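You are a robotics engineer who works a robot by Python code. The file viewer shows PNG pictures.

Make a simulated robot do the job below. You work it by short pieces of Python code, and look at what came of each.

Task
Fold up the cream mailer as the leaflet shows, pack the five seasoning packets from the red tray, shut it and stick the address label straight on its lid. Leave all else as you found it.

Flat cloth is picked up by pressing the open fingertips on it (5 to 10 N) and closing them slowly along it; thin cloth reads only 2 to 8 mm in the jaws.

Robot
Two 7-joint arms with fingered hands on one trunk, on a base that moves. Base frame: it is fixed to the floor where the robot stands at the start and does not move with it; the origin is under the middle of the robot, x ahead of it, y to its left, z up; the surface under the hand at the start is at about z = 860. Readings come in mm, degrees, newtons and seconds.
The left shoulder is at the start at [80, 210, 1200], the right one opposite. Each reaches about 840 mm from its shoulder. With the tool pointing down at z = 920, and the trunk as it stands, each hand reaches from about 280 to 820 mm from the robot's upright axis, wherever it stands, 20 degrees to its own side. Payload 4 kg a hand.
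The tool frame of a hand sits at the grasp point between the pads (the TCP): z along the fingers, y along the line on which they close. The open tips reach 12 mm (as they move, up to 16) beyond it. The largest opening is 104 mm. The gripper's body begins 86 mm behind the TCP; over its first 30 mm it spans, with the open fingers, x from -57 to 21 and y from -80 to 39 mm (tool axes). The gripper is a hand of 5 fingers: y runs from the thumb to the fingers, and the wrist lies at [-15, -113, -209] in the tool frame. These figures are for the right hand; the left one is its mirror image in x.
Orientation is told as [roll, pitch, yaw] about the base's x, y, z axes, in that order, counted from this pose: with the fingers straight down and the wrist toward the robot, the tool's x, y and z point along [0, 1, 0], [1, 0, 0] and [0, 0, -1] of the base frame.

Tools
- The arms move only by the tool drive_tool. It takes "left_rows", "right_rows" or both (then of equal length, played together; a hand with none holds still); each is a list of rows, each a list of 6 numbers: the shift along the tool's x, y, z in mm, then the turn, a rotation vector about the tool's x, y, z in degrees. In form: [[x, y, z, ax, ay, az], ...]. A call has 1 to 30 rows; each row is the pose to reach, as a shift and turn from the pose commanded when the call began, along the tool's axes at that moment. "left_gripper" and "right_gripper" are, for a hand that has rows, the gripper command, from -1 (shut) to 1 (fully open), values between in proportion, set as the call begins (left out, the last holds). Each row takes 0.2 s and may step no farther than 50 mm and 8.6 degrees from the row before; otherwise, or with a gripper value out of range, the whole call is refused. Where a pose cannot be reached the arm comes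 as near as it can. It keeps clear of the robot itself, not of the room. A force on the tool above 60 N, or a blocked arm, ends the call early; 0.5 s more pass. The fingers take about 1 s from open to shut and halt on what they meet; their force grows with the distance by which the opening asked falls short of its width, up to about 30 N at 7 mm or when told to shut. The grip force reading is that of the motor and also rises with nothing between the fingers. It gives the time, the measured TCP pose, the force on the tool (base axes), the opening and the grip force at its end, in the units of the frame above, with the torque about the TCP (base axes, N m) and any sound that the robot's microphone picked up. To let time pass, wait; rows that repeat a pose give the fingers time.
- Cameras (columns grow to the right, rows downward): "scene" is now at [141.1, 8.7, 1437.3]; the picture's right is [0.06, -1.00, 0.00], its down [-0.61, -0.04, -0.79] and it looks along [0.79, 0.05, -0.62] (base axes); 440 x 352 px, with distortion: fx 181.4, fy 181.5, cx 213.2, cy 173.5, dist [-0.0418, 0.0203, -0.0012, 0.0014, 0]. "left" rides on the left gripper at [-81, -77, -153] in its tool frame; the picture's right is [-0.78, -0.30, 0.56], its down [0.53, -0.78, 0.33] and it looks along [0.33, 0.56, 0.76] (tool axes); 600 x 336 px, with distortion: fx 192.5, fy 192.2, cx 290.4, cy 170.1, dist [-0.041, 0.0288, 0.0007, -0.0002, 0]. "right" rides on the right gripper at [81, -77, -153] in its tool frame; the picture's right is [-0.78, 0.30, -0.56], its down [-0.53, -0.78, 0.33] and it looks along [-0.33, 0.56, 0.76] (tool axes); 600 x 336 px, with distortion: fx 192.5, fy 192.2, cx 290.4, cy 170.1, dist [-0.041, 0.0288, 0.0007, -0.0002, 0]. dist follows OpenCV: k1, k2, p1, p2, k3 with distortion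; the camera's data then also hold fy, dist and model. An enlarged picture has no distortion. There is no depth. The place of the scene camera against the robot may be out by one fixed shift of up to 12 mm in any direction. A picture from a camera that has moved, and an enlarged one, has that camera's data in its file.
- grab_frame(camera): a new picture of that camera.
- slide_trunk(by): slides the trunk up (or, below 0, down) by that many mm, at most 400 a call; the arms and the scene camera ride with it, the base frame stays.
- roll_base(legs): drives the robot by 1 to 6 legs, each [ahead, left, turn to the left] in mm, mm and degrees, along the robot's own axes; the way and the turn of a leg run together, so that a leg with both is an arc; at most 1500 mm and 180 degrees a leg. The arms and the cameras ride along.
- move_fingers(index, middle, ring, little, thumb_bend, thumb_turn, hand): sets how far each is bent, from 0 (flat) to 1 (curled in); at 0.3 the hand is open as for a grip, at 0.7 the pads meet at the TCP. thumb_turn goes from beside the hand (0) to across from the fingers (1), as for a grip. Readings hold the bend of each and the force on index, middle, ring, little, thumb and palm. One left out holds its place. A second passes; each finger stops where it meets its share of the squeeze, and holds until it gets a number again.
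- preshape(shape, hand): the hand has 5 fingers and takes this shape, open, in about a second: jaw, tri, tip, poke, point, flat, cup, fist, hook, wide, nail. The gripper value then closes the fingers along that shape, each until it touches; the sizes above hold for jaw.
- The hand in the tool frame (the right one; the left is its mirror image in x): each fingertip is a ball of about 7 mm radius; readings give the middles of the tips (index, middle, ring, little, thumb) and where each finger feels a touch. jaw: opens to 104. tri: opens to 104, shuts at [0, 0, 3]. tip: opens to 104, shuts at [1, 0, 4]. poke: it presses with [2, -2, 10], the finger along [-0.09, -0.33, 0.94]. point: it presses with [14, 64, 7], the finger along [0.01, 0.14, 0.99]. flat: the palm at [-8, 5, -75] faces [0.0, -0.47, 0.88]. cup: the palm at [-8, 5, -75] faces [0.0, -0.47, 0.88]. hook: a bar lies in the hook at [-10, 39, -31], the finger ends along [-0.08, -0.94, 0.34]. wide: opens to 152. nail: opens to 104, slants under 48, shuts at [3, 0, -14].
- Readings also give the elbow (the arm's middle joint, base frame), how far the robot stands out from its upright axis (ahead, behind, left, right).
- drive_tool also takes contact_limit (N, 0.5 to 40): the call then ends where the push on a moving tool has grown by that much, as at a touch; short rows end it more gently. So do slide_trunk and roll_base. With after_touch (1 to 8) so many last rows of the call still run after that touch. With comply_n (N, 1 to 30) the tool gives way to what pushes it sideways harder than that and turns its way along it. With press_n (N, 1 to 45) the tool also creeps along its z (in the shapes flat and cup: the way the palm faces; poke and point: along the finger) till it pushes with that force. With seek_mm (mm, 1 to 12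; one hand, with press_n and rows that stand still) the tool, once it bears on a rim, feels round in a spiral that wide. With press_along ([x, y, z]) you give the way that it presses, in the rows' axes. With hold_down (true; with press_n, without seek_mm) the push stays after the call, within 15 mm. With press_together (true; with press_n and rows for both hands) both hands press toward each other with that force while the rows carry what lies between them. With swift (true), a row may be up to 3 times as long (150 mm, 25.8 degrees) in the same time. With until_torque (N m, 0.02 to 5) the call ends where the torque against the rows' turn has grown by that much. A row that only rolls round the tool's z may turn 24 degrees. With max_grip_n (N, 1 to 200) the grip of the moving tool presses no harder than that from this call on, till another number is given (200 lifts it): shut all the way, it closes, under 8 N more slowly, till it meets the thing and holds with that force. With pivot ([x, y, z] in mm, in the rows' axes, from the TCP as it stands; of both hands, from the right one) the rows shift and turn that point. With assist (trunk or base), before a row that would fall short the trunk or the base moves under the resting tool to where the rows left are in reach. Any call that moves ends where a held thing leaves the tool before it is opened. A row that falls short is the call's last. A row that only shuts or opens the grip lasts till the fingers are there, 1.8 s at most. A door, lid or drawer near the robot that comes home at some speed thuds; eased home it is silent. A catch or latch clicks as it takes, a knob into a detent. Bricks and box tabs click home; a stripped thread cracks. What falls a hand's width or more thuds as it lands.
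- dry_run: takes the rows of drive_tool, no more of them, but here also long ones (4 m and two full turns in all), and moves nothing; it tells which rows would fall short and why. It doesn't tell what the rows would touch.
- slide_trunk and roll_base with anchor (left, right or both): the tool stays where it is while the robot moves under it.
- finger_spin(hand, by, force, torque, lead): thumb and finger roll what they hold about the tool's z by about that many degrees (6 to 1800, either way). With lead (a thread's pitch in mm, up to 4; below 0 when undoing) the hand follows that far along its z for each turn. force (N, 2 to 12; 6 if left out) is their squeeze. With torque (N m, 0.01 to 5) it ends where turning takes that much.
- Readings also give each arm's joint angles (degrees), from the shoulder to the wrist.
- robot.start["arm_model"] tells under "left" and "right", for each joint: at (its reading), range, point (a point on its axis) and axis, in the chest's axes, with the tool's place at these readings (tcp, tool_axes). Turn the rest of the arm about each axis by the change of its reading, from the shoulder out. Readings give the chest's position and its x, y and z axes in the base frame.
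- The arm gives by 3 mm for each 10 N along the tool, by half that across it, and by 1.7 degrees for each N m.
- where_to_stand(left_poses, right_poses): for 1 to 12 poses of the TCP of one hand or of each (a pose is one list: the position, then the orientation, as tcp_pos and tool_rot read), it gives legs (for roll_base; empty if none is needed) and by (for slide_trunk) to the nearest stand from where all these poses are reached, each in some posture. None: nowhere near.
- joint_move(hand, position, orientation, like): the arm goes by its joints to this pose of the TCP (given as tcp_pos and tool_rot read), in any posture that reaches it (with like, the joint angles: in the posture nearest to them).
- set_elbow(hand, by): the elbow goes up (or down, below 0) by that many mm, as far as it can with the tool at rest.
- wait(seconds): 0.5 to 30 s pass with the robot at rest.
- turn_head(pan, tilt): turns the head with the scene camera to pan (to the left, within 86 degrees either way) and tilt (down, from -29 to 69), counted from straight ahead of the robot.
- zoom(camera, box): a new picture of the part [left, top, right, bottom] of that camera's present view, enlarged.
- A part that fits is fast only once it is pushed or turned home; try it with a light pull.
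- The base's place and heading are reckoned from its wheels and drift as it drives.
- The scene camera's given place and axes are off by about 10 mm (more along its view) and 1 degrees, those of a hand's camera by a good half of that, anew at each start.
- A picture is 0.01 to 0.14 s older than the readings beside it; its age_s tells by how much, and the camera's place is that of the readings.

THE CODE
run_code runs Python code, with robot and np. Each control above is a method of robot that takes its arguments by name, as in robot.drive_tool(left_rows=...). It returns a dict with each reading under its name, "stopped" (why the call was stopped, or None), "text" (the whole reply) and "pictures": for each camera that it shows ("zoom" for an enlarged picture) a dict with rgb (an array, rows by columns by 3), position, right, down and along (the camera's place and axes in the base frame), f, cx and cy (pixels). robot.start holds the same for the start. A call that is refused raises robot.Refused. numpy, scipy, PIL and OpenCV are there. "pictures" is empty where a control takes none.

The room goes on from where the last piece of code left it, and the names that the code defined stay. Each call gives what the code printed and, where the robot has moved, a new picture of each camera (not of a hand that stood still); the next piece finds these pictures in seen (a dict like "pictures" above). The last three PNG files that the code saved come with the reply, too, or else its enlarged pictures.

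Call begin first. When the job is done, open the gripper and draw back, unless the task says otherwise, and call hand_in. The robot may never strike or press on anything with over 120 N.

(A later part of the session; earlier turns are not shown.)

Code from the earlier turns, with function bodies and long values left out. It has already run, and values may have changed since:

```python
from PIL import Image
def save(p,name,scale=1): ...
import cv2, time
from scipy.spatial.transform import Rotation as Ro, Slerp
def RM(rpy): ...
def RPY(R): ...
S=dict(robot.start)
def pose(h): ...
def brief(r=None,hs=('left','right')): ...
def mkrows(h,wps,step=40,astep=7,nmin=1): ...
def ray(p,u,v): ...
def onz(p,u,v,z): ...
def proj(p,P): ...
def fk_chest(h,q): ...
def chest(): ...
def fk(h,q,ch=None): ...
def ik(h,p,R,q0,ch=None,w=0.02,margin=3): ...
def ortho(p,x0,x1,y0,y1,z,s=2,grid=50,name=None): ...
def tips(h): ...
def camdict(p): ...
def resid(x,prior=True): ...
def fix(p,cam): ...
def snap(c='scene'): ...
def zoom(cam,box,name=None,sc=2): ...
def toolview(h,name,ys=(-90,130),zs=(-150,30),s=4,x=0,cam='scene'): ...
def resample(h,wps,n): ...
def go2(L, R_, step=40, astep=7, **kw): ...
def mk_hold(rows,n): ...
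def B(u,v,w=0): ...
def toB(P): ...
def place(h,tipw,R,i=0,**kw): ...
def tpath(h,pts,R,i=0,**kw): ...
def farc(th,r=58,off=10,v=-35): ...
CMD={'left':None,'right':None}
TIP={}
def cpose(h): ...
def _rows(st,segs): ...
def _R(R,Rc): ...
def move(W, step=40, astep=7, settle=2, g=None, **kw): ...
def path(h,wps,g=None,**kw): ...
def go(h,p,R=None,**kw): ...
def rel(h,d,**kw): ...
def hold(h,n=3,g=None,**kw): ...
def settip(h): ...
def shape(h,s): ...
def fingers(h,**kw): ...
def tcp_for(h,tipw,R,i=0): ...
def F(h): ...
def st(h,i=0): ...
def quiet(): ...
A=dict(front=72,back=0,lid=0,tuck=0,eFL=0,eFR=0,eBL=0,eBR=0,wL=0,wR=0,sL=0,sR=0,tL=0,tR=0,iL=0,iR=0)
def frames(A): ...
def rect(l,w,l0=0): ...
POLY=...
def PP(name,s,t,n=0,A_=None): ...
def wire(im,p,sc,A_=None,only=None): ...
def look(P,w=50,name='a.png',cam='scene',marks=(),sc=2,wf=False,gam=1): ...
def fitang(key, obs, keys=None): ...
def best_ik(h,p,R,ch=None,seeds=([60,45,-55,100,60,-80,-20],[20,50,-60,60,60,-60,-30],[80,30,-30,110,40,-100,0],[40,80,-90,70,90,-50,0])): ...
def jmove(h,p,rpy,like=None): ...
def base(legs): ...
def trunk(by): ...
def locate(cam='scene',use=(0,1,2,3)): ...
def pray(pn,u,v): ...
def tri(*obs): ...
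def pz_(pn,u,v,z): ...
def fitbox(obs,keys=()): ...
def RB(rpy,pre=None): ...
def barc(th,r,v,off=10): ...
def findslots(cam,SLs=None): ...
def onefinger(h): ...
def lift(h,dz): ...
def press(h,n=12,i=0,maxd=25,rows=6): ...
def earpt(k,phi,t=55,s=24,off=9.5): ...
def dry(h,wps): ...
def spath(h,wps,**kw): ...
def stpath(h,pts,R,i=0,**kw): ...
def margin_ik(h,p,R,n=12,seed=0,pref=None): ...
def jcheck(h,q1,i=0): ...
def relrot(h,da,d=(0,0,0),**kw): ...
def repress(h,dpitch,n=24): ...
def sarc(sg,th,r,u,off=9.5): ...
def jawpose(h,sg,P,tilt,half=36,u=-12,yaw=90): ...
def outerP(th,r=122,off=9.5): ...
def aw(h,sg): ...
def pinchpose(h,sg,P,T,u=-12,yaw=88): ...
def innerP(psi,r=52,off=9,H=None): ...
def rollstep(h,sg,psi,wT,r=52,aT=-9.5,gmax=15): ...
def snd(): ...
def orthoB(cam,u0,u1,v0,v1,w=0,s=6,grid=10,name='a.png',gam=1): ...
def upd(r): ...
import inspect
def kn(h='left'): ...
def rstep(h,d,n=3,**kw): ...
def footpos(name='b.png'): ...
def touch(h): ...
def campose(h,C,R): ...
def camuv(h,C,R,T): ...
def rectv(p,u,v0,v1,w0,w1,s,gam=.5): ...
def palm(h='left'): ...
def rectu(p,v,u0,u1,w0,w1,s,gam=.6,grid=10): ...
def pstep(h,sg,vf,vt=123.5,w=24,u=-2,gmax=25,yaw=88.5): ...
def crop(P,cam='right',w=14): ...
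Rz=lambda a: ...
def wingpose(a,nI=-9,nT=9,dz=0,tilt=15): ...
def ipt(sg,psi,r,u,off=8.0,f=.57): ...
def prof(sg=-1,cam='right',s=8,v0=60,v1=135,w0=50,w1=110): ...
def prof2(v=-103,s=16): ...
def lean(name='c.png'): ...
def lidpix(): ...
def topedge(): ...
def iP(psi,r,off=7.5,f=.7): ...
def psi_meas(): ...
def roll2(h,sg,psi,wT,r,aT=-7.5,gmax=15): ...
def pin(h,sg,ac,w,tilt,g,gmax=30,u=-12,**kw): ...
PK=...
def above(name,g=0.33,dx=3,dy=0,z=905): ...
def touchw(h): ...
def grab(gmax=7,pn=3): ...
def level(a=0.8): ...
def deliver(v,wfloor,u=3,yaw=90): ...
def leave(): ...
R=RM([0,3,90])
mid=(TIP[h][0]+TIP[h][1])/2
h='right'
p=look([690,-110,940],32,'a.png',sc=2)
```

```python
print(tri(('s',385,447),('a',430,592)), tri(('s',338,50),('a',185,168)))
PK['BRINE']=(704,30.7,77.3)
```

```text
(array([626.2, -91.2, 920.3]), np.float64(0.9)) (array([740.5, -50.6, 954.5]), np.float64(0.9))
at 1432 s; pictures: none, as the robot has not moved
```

```python
h='right'
above('BRINE',g=0.3,dx=0,dy=1,z=900)
rel(h,[0,0,-12],step=5)
rel(h,[0,0,-18],step=1.5,contact_limit=2.5,settle=0)
print(tips(h).round(1).tolist(),F(h),S[h+'_finger forces'],touchw(h))
if tips(h)[4][2]<875:
    level(); grab()
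    if S[h+'_width']>50: deliver(2,17)
look(B(0,0,20),45,'b.png',sc=1.5)
```

```text
[[707.2, 73.5, 896.5], [722.9, 70.7, 895.3], [738.6, 66.9, 899.1], [755.6, 64.6, 912.7], [694.7, -9.0, 894.4]] [51.5, 39.6, -38.0, 58.2, 61.5, -94.9, -94.2]
[[707.1, 73.2, 874.2], [722.7, 70.3, 873.0], [738.5, 66.5, 876.9], [755.4, 64.2, 890.4], [694.1, -7.1, 870.6]] [-0.4  0.4  1.2] [0.1, 0.0, 0.0, 0.0, 1.0, 0.0] [None, None, None, None, [690.6, -11.6, 864.2]]
closed 56.6 [[705.6, 64.3, 872.6], [723.2, 61.5, 872.1], [696.6, -7.5, 871.8]] [ 0.1 -0.4  2.9] [3.6, 1.9, 1.3, 0.0, 9.5, 0.0] [[705.2, 59.8, 872.4], [722.2, 56.0, 871.0], [737.6, 52.6, 872.9], None, [695.7, -5.3, 869.6]]
56.6 [3.7, 2.3, 1.0, 0.0, 7.2, 0.0] [-0.  -0.1 -0.1] [[706.2, 60.5, 880.0], [722.2, 56.7, 879.2], [739.2, 53.4, 880.4], None, [697.8, -1.0, 879.5]]
57.2 [3.4, 2.2, 1.1, 0.1, 6.7, 0.1] [ 0.2 -0.3 -0.6] [[703.8, 60.0, 906.6], [719.9, 55.4, 907.0], [735.4, 51.6, 907.0], None, [695.4, -1.6, 906.9]] []
56.5 [3.5, 2.4, 0.5, 0.1, 6.5, 0.0] []
[ 1.7  1.3 35.3] [-0.2  0.7  0.8] [4.0, 1.8, 1.4, 0.0, 6.8, 0.1]
69.5 [0.1, 0.0, 0.0, 0.0, 0.0, 0.1] []
at 1461 s; pictures: scene, right, b.png
```

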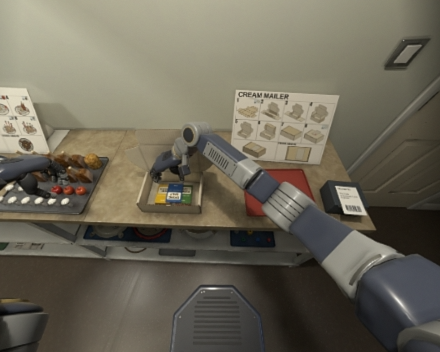

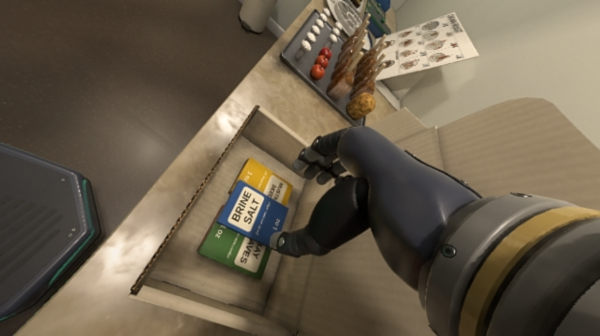

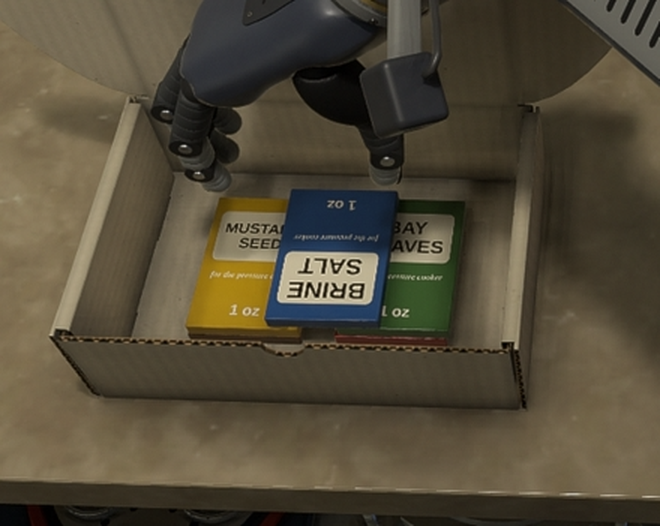

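```python
h='right'; leave()
spath(h,[(np.array([560,100,1060.]),RM([0,0,10]))],step=35)
p=zoom('scene',[228,88,338,168]); save(np.array(Image.fromarray(p['rgb']).resize((1100,int(1100*p['rgb'].shape[0]/p['rgb'].shape[1])),Image.LANCZOS)),'a.png')
p=zoom('scene',[255,112,335,166]); save(np.array(Image.fromarray(p['rgb']).resize((1100,int(1100*p['rgb'].shape[0]/p['rgb'].shape[1])),Image.LANCZOS)),'b.png')
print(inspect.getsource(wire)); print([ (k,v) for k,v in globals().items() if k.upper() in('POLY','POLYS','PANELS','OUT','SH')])
```

```text
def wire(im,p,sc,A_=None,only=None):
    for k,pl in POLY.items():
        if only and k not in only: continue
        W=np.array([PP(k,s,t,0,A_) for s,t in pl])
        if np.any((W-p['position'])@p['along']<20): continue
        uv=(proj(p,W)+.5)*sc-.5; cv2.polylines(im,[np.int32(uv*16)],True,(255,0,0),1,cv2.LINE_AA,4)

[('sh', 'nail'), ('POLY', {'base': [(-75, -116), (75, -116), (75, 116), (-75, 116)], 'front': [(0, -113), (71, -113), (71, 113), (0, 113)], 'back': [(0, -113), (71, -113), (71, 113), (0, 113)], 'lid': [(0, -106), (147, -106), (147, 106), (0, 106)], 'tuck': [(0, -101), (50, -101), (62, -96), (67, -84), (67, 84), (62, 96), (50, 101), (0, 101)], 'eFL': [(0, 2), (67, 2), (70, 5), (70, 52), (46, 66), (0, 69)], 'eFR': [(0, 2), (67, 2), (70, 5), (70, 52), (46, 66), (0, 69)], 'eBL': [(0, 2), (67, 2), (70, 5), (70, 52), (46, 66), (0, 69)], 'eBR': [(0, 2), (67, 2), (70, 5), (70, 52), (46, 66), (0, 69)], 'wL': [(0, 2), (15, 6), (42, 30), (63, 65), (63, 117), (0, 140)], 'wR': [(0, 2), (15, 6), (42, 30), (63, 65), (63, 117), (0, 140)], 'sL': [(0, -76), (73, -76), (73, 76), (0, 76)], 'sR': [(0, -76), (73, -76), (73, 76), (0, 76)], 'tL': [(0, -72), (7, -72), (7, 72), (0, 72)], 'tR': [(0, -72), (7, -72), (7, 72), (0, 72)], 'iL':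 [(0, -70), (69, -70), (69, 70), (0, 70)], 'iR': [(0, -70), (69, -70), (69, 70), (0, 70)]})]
at 1467 s; pictures: scene, right, a.png, b.png
```

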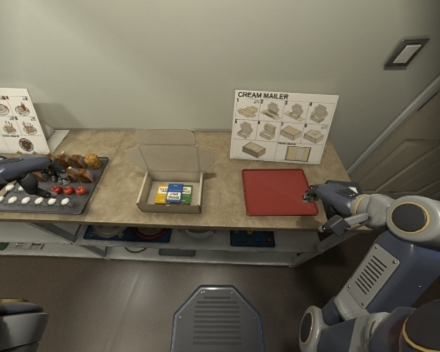

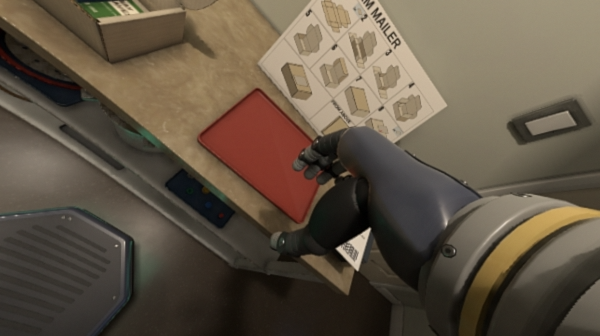

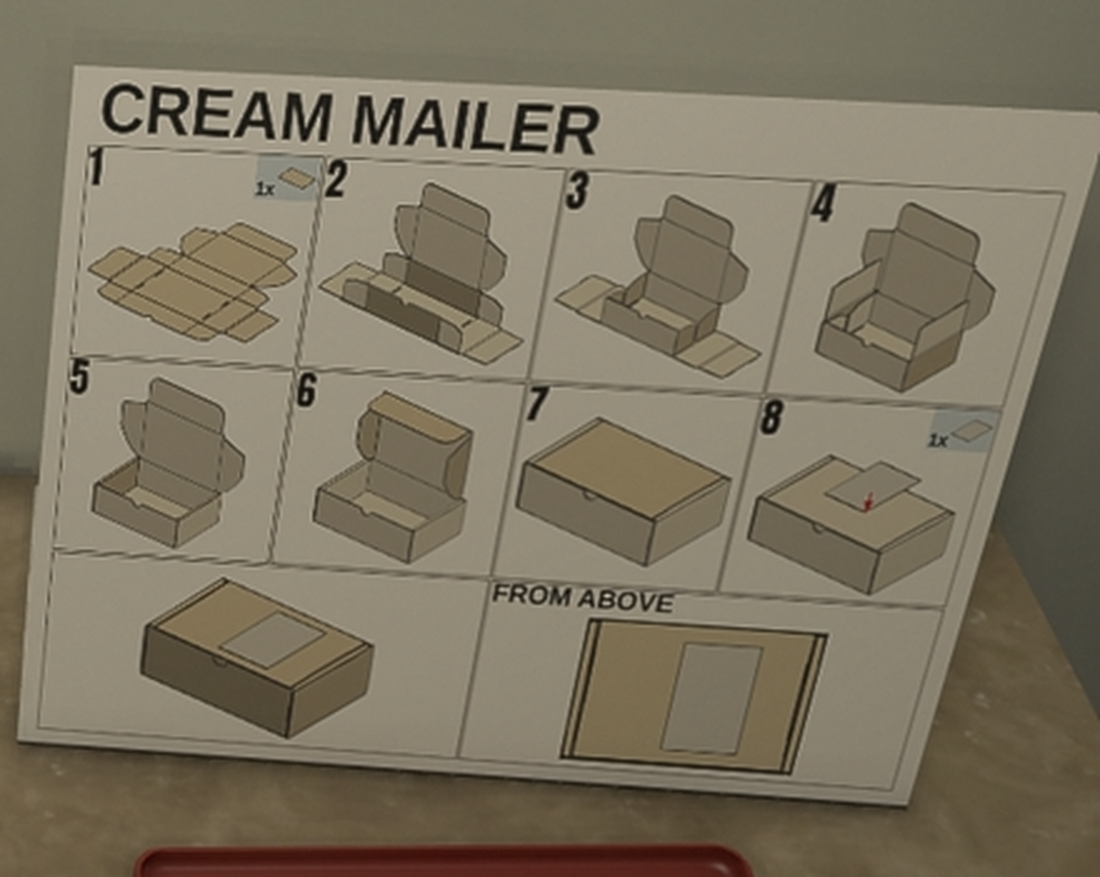

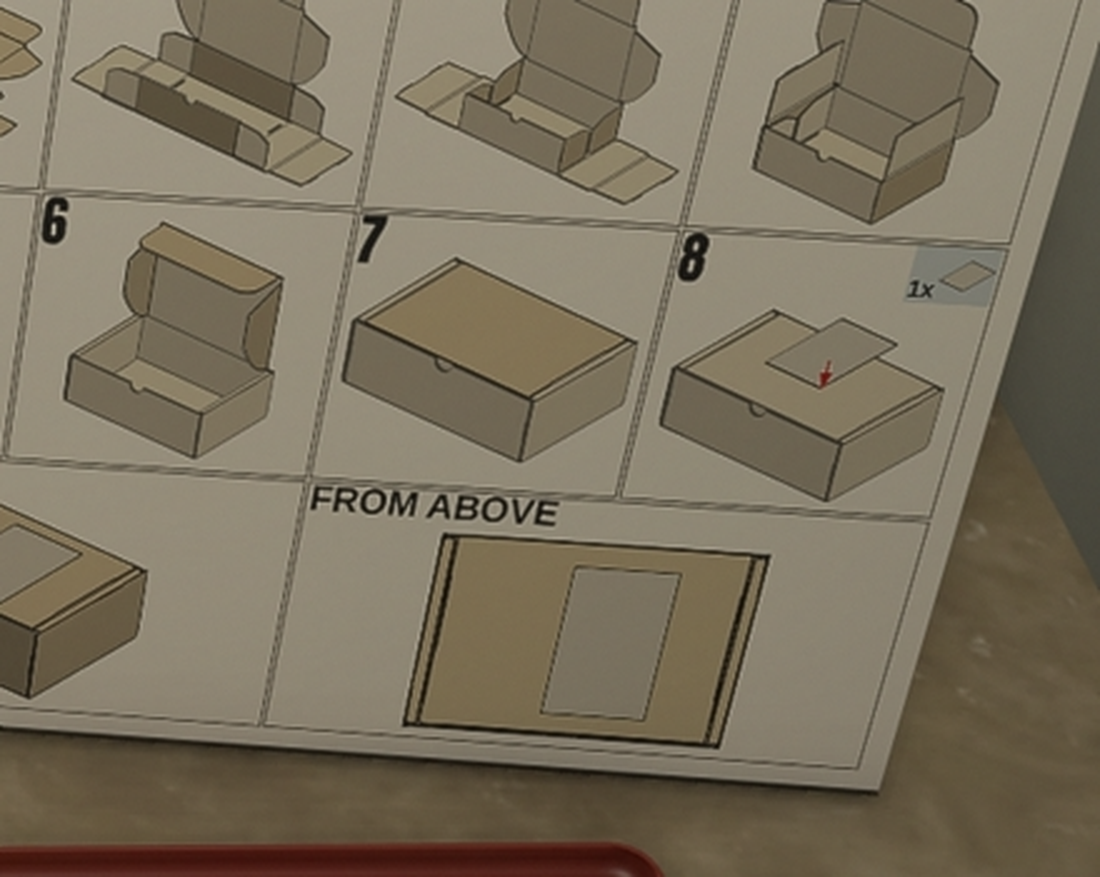

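```python
Hm=cv2.getPerspectiveTransform(np.float32([(443,534),(770,556),(719,748),(404,725)]),np.float32([(76.5,117.5),(76.5,-117.5),(-76.5,-117.5),(-76.5,117.5)]))
Lc=cv2.perspectiveTransform(np.float32([[(574,566),(682,573),(643,720),(541,713)]]),Hm)[0]; print(Lc,Lc.mean(0))
spath('left',[(np.array([620,640,1170.]),RM([0,-10,-40]))],step=35)
spath('right',[(np.array([620,90,1170.]),RM([0,-10,40]))],step=35)
base([[15,180,0]])
for h in('left','right'):
    shape(h,'tip'); hold(h,6,g=0.05); settip(h); print(TIP[h],S[h+'_bend'],S[h+'_joint angles'])
look(B(30,0,130),75,'a.png',wf=False)
```

```text
[[ 58.8  19. ]
 [ 59.1 -58.7]
 [-58.3 -57.1]
 [-58.6  18.5]] [  0.2 -19.6]
[231.8, 540.9, 0.5] None
[[ -0.5  34.1   4.2]
 [  8.6  -4.8 -46.5]
 [ 25.3  -6.9 -55.9]
 [ 37.8  -8.2 -62.5]
 [  0.2 -36.    2.9]] [0.49, 0.93, 0.95, 0.96, 0.51, 1.0] [84.4, 58.3, -57.2, 116.7, 88.3, -86.4, -19.2]
[[ -0.8  34.3   4.2]
 [ -8.9  -5.1 -47.1]
 [-25.7  -7.8 -54.7]
 [-36.7  -8.1 -62.8]
 [  0.1 -34.8   2.4]] [0.49, 0.93, 0.95, 0.96, 0.49, 1.0] [63.9, 42.9, -29.4, 118.2, 73.8, -109.0, -20.7]
at 1481 s; pictures: scene, right, left, a.png
```

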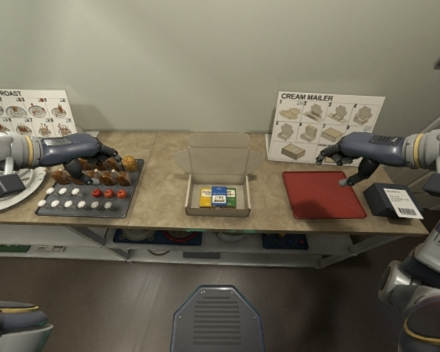

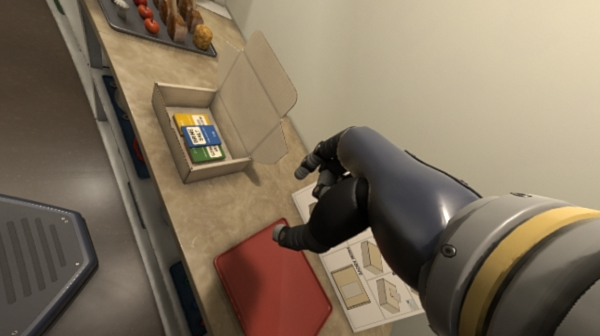

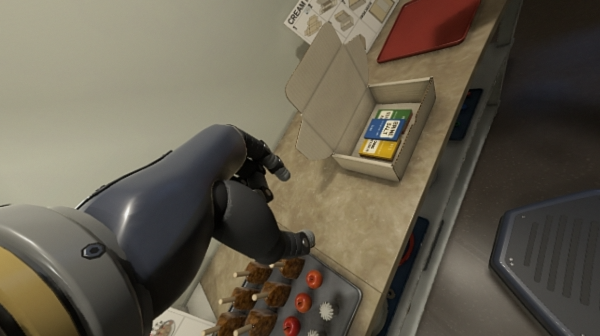

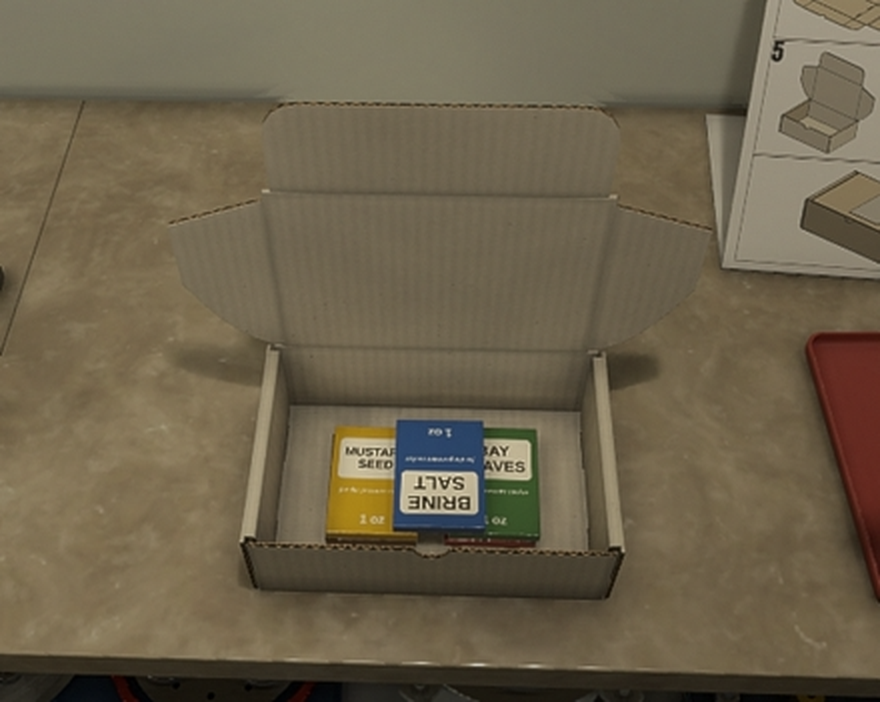

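```python
A.update(sL=90,tL=90,iL=90)
fitbox([('a','sL',0,-76.5,253,588),('a','sR',0,-76.5,610,598),('a','sL',71,-76.5,243,544),('a','sR',71,-76.5,621,553),('a','lid',147,106,263,191),('a','lid',147,-106,617,196),('a','back',1.5,108.3,290,405),('a','back',1.5,-108.3,580,411),('a','wL',63,117,168,225),('a','wR',63,117,712,230)],['back','wL','wR'])
look(B(60,60,150),70,'l.png',cam='left',wf=['lid','wL','wR','tuck','sL','sR','front'],sc=1.5)
look(B(60,-60,150),70,'r.png',cam='right',wf=['lid','wL','wR','tuck','sL','sR','front'],sc=1.5)
look(B(30,0,130),60,'a.png',wf=['lid','wL','wR','tuck','sL','sR','front'])
```

```text
BOX [726.5 542.3] -1.06 {'back': 87.7, 'wL': 0.1, 'wR': -3.4} res [ 7.4  2.8 -7.5  2.1  3.5 -1.1 -2.4 -0.4 -1.4 -0.6  0.9  0.2  1.5 -0.7 -1.4 -0.3 -0.1 -0.  -0.5  0.1]
at 1481 s; pictures: l.png, r.png, a.png
```

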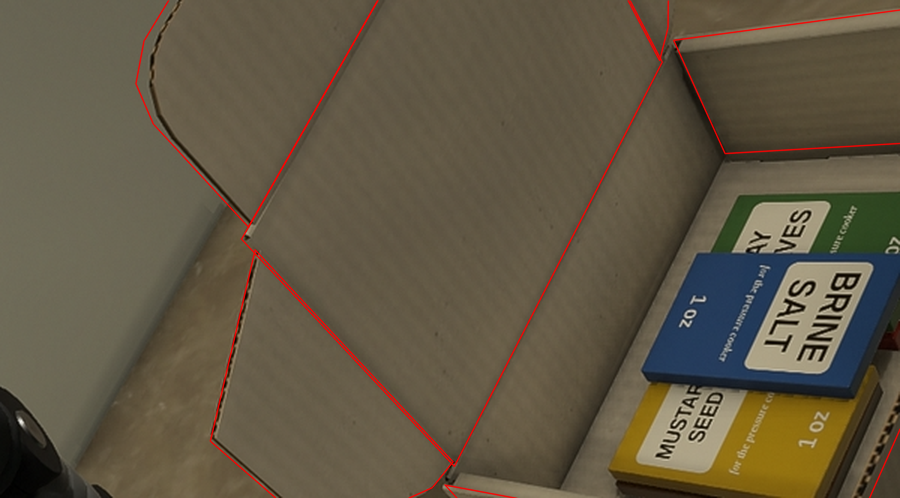

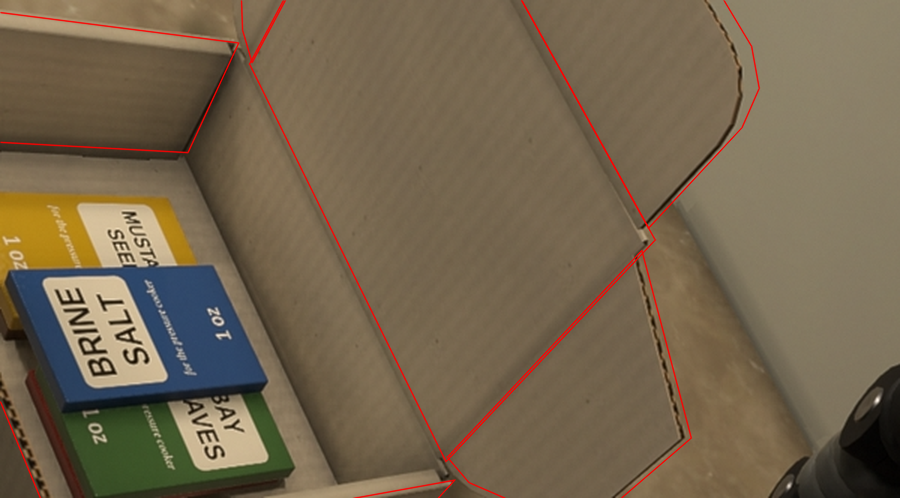

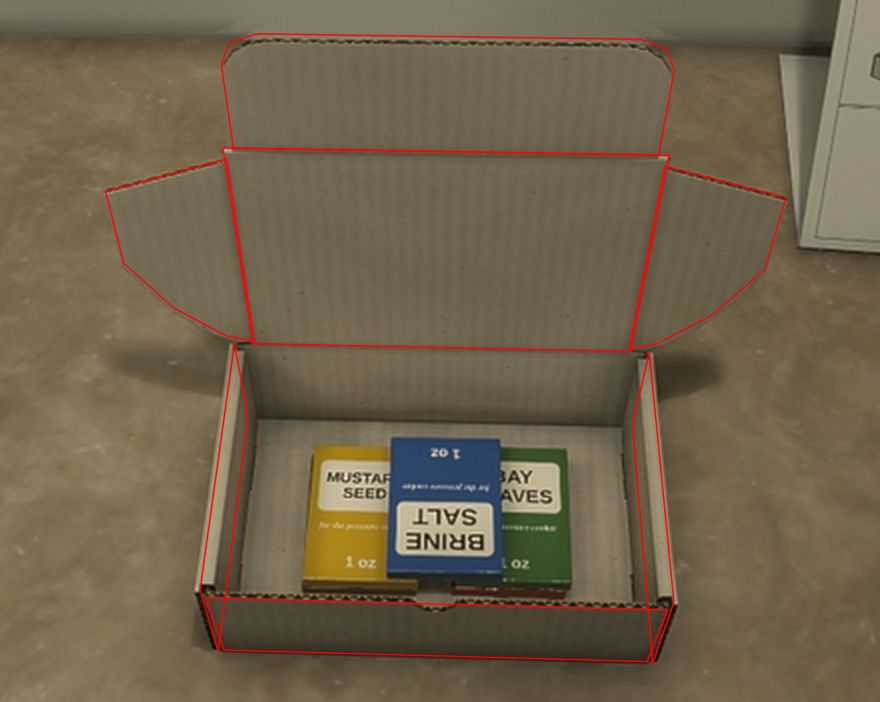

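```python
HS={'left':1,'right':-1}
def twopt(h,I,T,zt=3.3):
    d=np.array(I)-np.array(T); half=np.linalg.norm(d)/2
    yaw=np.degrees(np.arctan2(d[1],d[0])); tilt=np.degrees(np.arcsin(d[2]/(2*half)))
    R=RM([0,-tilt,yaw]); return ((np.array(I)+np.array(T))/2-R@np.array([0,0,zt]),R),float(np.clip((half-33.5)/25.7,-1,1))
def wingc(h,th,nI=8.5,nT=-9.5,dz=0):
    sg=HS[h]; k='wL' if sg>0 else 'wR'
    I=PP('lid',127,sg*94,nI)+[0,0,dz]; T=PP(k,48,102,nT,{k:th})+[0,0,dz]
    return twopt(h,I,T)
def both(W,g=None,**kw):
    for h in W:
        if not dry(h,W[h]): raise RuntimeError('reach '+h)
    return move(W,g=g,**kw)
W={};G={}
for h in HS:
    w,g=wingc(h,A['wL' if h=='left' else 'wR'],17,-17,60); out=B(0,HS[h],0)-B(0,0,0)
    W[h]=[(w[0]+out*50+[0,0,20],w[1]),w]; G[h]=g; print(h,toB(w[0]),RPY(w[1]),g)
both(W,g=G,step=30)
for h in HS: print(h,toB(tips(h))[[0,4]],S[h+'_joint angles'])
look(B(75,94,200),70,'l.png',cam='left',wf=['lid','wL','tuck'],sc=1.5)
look(B(75,-94,200),70,'r.png',cam='right',wf=['lid','wR','tuck'],sc=1.5)
look(B(60,0,200),60,'a.png')
```

```text
left [ 83.  124.6 246.9] [   0.   -21.3 -120.2] 0.1074803821751488
right [  84.5 -124.   246.9] [  0.  -21.2 120.7] 0.11736184732874828
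left hand would fall short: row 1, 2 (row 1: joint 6 at its end (1 is at the shoulder); short by 17.0 mm and 6.0 degrees; no clear posture reaches the last pose from here; it does with the base 100.0 mm ahead and 0.0 to the left; it does with the tool turned by [26.0, -15.0, 0.0] degrees about the base axes; with assist the robot looks for a place from which the rows are in reach)
Traceback (most recent call last):
  File "code193", line 19, in <module>
    both(W,g=G,step=30)
    ~~~~^^^^^^^^^^^^^^^
  File "code193", line 13, in both
    if not dry(h,W[h]): raise RuntimeError('reach '+h)
                        ^^^^^^^^^^^^^^^^^^^^^^^^^^^^^^
RuntimeError: reach left
at 1481 s; pictures: scene
```

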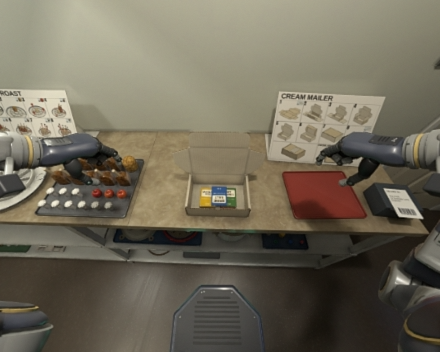

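```python
def twopt(h,I,T,zt=3.3,roll=0):
    d=np.array(I)-np.array(T); half=np.linalg.norm(d)/2
    yaw=np.degrees(np.arctan2(d[1],d[0])); tilt=np.degrees(np.arcsin(d[2]/(2*half)))
    R=RM([0,-tilt,yaw])@Ro.from_euler('y',HS[h]*roll,degrees=True).as_matrix()
    return ((np.array(I)+np.array(T))/2-R@np.array([0,0,zt]),R),float(np.clip((half-33.5)/25.7,-1,1))
def wingc(h,th,nI=8.5,nT=-9.5,dz=0,roll=0,tT=104):
    sg=HS[h]; k='wL' if sg>0 else 'wR'
    I=PP('lid',127,sg*94,nI)+[0,0,dz]; T=PP(k,50,tT,nT,{k:th})+[0,0,dz]
    return twopt(h,I,T,roll=roll)
for roll in (0,15,30):
  for dx in (0,50):
    for h in ('right',):
        w,g=wingc(h,-3,13,-14,40,roll); p=w[0]-[dx,0,0]
        s=margin_ik(h,p,w[1],n=6)
        print(roll,dx,h,'z',w[1][:,2].round(2),[(round(m,2),q.round(0).tolist()) for m,q in s[:2]])
```

```text
0 0 right z [-0.1  0.3 -0.9] [(np.float64(0.95), [14.0, 80.0, -65.0, 13.0, 116.0, -109.0, -108.0])]
0 50 right z [-0.1  0.3 -0.9] [(np.float64(0.87), [29.0, 76.0, -75.0, 43.0, 126.0, -100.0, -97.0])]
15 0 right z [ 0.1  0.4 -0.9] [(np.float64(0.81), [30.0, 72.0, -65.0, 42.0, 118.0, -93.0, -105.0])]
15 50 right z [ 0.1  0.4 -0.9] [(np.float64(0.77), [40.0, 68.0, -69.0, 61.0, 119.0, -89.0, -98.0])]
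30 0 right z [ 0.3  0.5 -0.8] [(np.float64(0.73), [39.0, 62.0, -59.0, 59.0, 112.0, -84.0, -109.0])]
30 50 right z [ 0.3  0.5 -0.8] [(np.float64(0.7), [49.0, 58.0, -65.0, 74.0, 112.0, -81.0, -103.0])]
at 1481 s; pictures: none, as the robot has not moved
```

```python
W={};G={}
for h in HS:
    w,g=wingc(h,A['wL' if h=='left' else 'wR'],14,-15,45,18); out=B(0,HS[h],0)-B(0,0,0)
    W[h]=[(w[0]+out*40+[-20,0,30],w[1]),w]; G[h]=g; print(h,toB(w[0]),RPY(w[1]),g)
both(W,g=G,step=30)
for h in HS: print(h,toB(tips(h))[[0,4]],S[h+'_joint angles'])
look(B(75,110,210),70,'l.png',cam='left',wf=['lid','wL','tuck'],sc=1.5)
look(B(75,-110,210),70,'r.png',cam='right',wf=['lid','wR','tuck'],sc=1.5)
look(B(60,0,200),60,'a.png')
```

```text
left [ 82.5 125.9 232.8] [  18.   -19.8 -115.7] 0.0843996061083295
right [  84.  -125.4  232.7] [-18.  -19.8 116.3] 0.09291668629516134
left [[ 72.   94.9 242.3]
 [ 99.6 155.8 219.4]] [26.6, 69.9, -55.1, 42.2, 110.4, -95.5, -106.0]
right [[  68.8  -96.6  241.6]
 [  98.7 -156.8  218.6]] [26.1, 64.4, -40.4, 45.9, 97.2, -101.3, -103.8]
at 1484 s; pictures: scene, right, left, l.png, r.png, a.png
```

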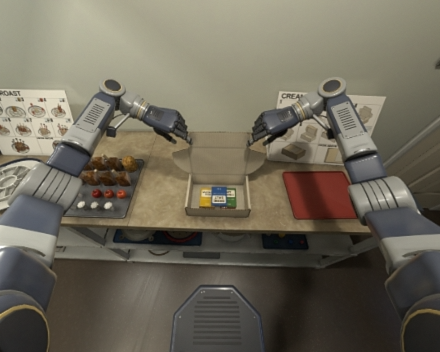

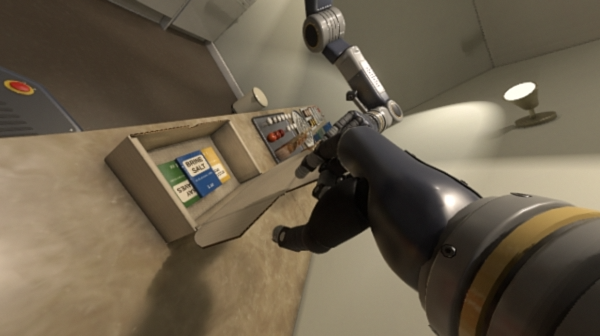

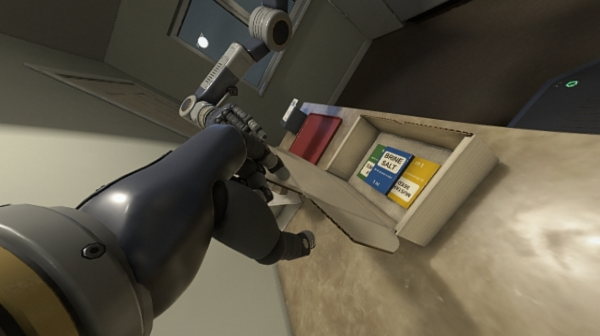

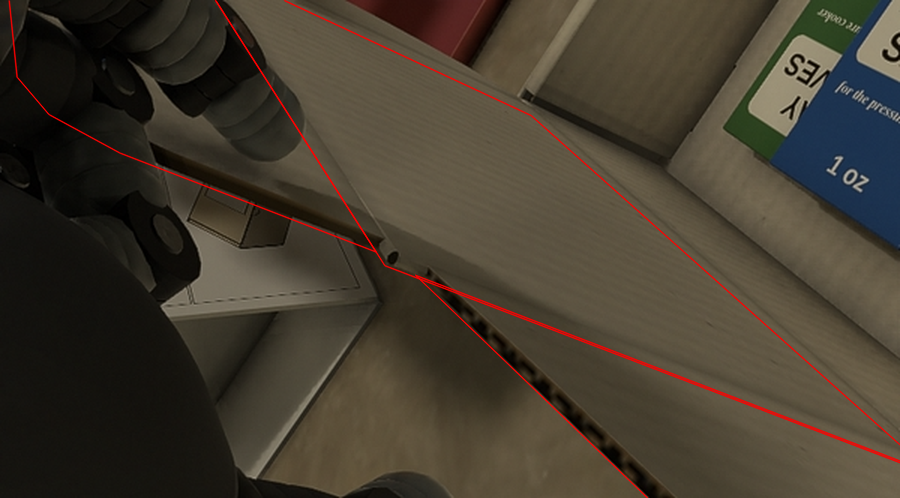

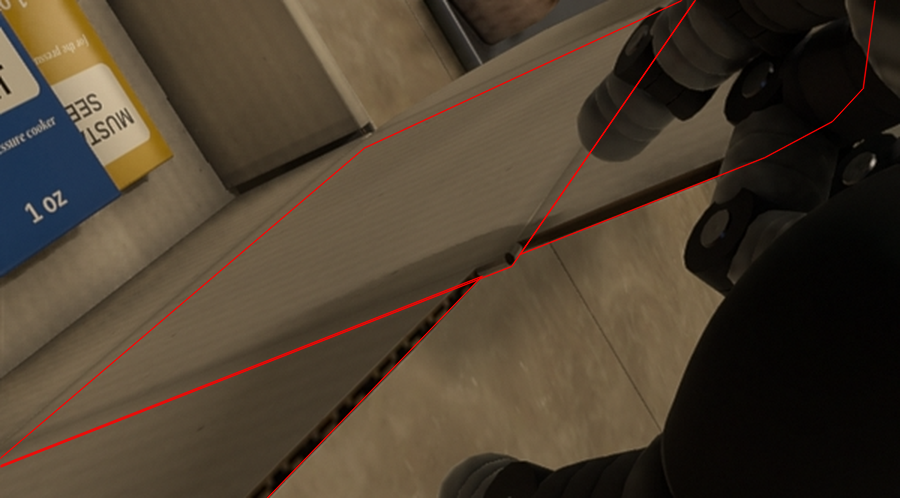

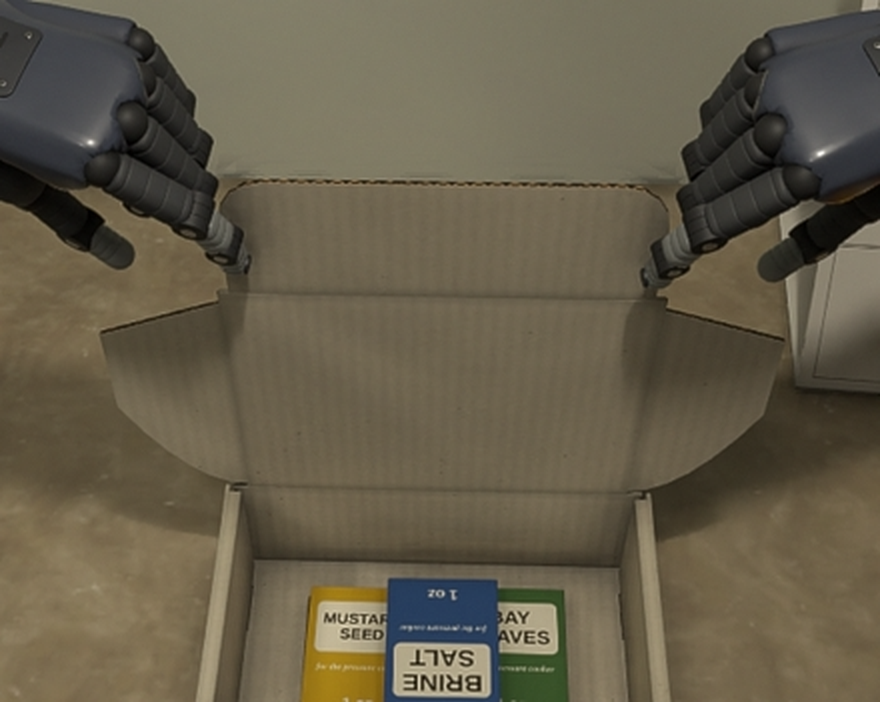

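```python
def wstep(th,nI=8.5,nT=-9.5,dz=0,roll=None,step=5,show=True):
    W={};G={}
    if roll is None: roll=float(np.clip(18*(1-th/70),0,18))
    for h in HS:
        w,g=wingc(h,th,nI,nT,dz,roll); W[h]=[w]; G[h]=g
    both(W,g=G,step=step,astep=4,max_grip_n=200)
    if show:
        for h in HS: print(th,h,toB(tips(h))[[0,4]].round(0).tolist(),[S[h+'_finger forces'][i] for i in(0,1,4)],F(h))
wstep(-2,14,-15,0,step=8)
for th in (5,18,32,46): wstep(th)
look(B(40,0,130),60,'a.png',wf=['lid','sL','sR','front'])
```

```text
-2 left [[69.0, 95.0, 196.0], [98.0, 155.0, 173.0]] [0.1, 0.0, 0.0] [ 0.3  0.  -0.2]
-2 right [[71.0, -94.0, 197.0], [99.0, -155.0, 175.0]] [0.0, 0.0, 0.0] [-0.2 -0.1  0.1]
5 left [[72.0, 96.0, 195.0], [85.0, 157.0, 172.0]] [0.0, 1.2, 0.6] [0.5 0.6 0.3]
5 right [[75.0, -97.0, 194.0], [86.0, -154.0, 172.0]] [0.3, 0.0, 1.0] [ 0.1 -0.1  0. ]
18 left [[73.0, 95.0, 196.0], [75.0, 156.0, 175.0]] [1.2, 1.8, 1.7] [-0.2  1.5 -0.9]
18 right [[75.0, -95.0, 196.0], [77.0, -157.0, 174.0]] [0.0, 1.9, 1.3] [ 0.1 -1.3  0.3]
STOPPED stopped in row 3 (right hand): the held thing left the tool; the commanded pose is now the measured one
32 left [[74.0, 104.0, 194.0], [74.0, 149.0, 177.0]] [1.2, 0.1, 2.3] [-0.7  1.2  0.3]
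32 right [[74.0, -93.0, 197.0], [71.0, -155.0, 174.0]] [2.2, 0.3, 1.5] [-1.3 -1.1  0. ]
46 left [[72.0, 92.0, 196.0], [51.0, 145.0, 175.0]] [0.1, 0.1, 1.9] [ 0.1  1.5 -0.3]
46 right [[70.0, -98.0, 195.0], [54.0, -147.0, 177.0]] [2.6, 0.5, 2.2] [-0.4 -2.   0.6]
at 1494 s; pictures: scene, right, left, a.png
```

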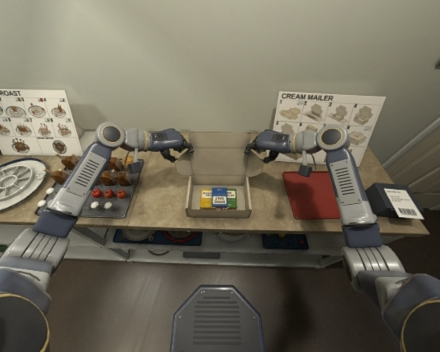

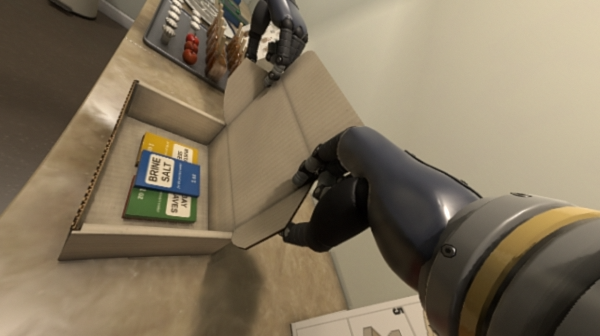

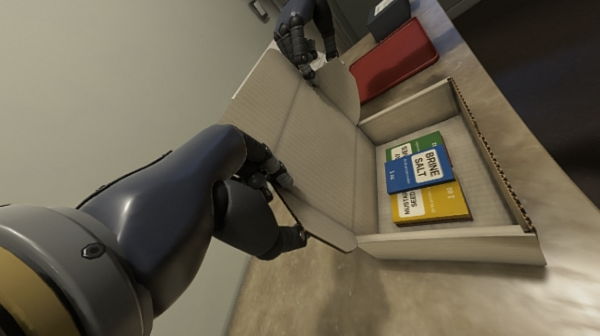

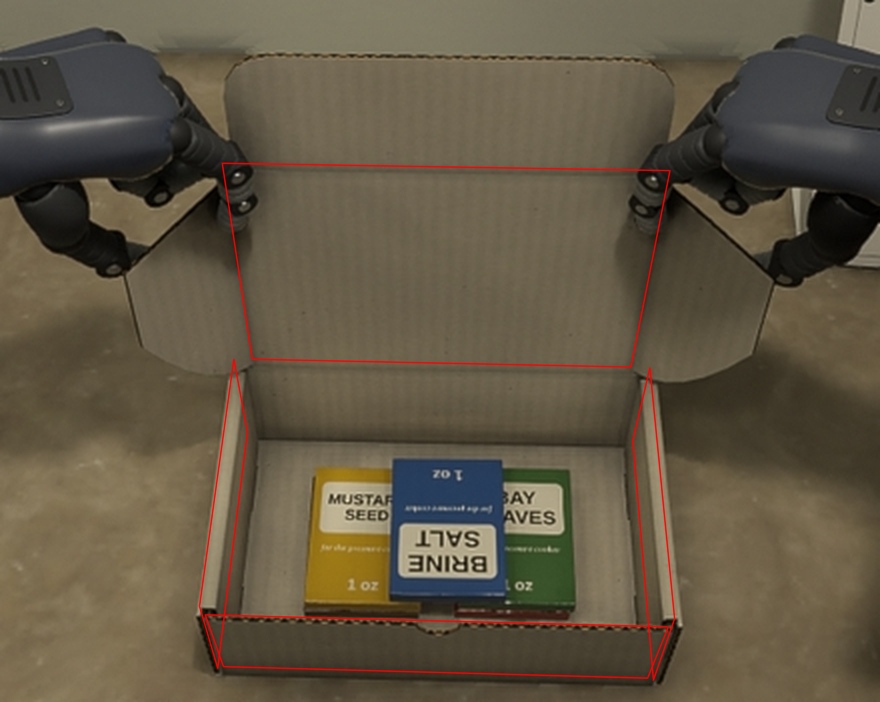

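```python
import inspect
print(POLY)
for h in HS: print(h,toB(tips(h)).round(0).tolist(),S[h+'_finger forces'],F(h),S[h+'_tool_rot'])
p=look(B(60,0,80),w=75,name='a.png',wf=True)
p=look(PP('lid',127,100),w=110,name='l.png',cam='left')
```

```text
{'base': [(-75, -116), (75, -116), (75, 116), (-75, 116)], 'front': [(0, -113), (71, -113), (71, 113), (0, 113)], 'back': [(0, -113), (71, -113), (71, 113), (0, 113)], 'lid': [(0, -106), (147, -106), (147, 106), (0, 106)], 'tuck': [(0, -101), (50, -101), (62, -96), (67, -84), (67, 84), (62, 96), (50, 101), (0, 101)], 'eFL': [(0, 2), (67, 2), (70, 5), (70, 52), (46, 66), (0, 69)], 'eFR': [(0, 2), (67, 2), (70, 5), (70, 52), (46, 66), (0, 69)], 'eBL': [(0, 2), (67, 2), (70, 5), (70, 52), (46, 66), (0, 69)], 'eBR': [(0, 2), (67, 2), (70, 5), (70, 52), (46, 66), (0, 69)], 'wL': [(0, 2), (15, 6), (42, 30), (63, 65), (63, 117), (0, 140)], 'wR': [(0, 2), (15, 6), (42, 30), (63, 65), (63, 117), (0, 140)], 'sL': [(0, -76), (73, -76), (73, 76), (0, 76)], 'sR': [(0, -76), (73, -76), (73, 76), (0, 76)], 'tL': [(0, -72), (7, -72), (7, 72), (0, 72)], 'tR': [(0, -72), (7, -72), (7, 72), (0, 72)], 'iL': [(0, -70), (69, -70), (69, 70), (0, 70)], 'iR': [(0, -70), (69, -70), (69, 70), (0, 70)]}
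left [[72.0, 92.0, 196.0], [56.0, 141.0, 233.0], [68.0, 152.0, 241.0], [77.0, 160.0, 247.0], [51.0, 145.0, 175.0]] [0.1, 0.1, 0.1, 0.0, 1.9, 0.0] [ 0.1  1.5 -0.3] [6.0, -21.3, -68.6]
right [[70.0, -98.0, 195.0], [56.0, -142.0, 235.0], [68.0, -153.0, 243.0], [75.0, -161.0, 249.0], [54.0, -147.0, 177.0]] [2.6, 0.5, 0.1, 0.0, 2.2, 0.0] [-0.4 -2.   0.6] [-6.5, -21.2, 66.8]
at 1494 s; pictures: a.png, l.png
```

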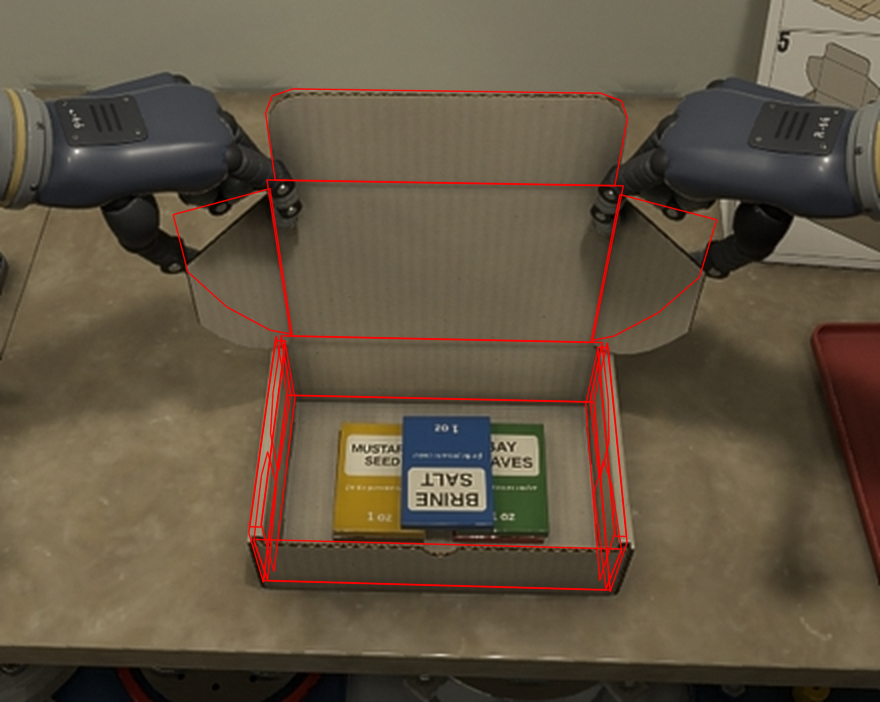

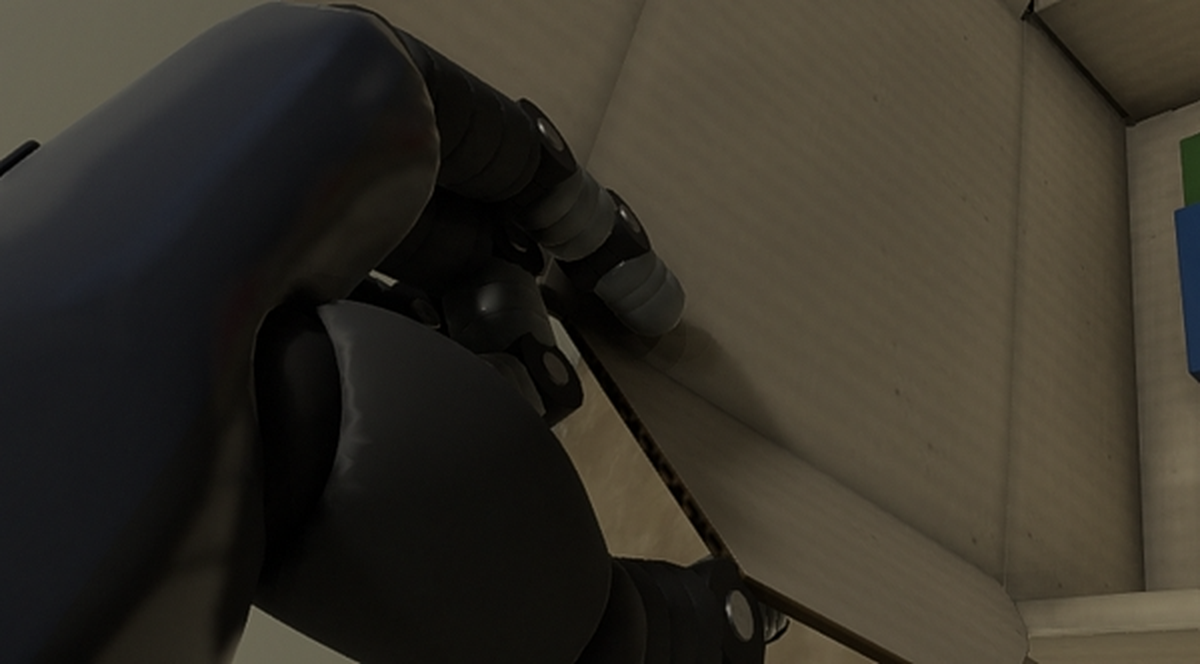

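```python
wstep(55); wstep(65); wstep(75)
p=look(B(60,0,80),w=75,name='a.png')
p=look(PP('lid',127,100),w=130,name='l.png',cam='left')
p=look(PP('lid',127,-100),w=130,name='r.png',cam='right')
```

```text
55 left [[72.0, 93.0, 195.0], [45.0, 141.0, 175.0]] [2.0, 0.1, 2.2] [-0.4  1.6 -0.1]
55 right [[74.0, -97.0, 196.0], [47.0, -144.0, 175.0]] [2.4, 0.0, 2.3] [ 0.3 -1.4  0.1]
STOPPED stopped in row 4 (right hand): the held thing left the tool; the commanded pose is now the measured one
65 left [[75.0, 95.0, 197.0], [42.0, 137.0, 176.0]] [0.0, 0.0, 1.8] [-0.6  1.5 -0.1]
65 right [[71.0, -94.0, 194.0], [41.0, -139.0, 174.0]] [2.2, 0.1, 1.6] [-0.1 -2.2  0.7]
75 left [[72.0, 95.0, 194.0], [33.0, 129.0, 174.0]] [1.5, 0.0, 2.1] [0.4 1.6 0.7]
75 right [[74.0, -95.0, 197.0], [36.0, -128.0, 176.0]] [0.6, 0.0, 2.0] [ 0.1 -1.5 -1.3]
at 1498 s; pictures: scene, right, left, a.png, l.png, r.png
```

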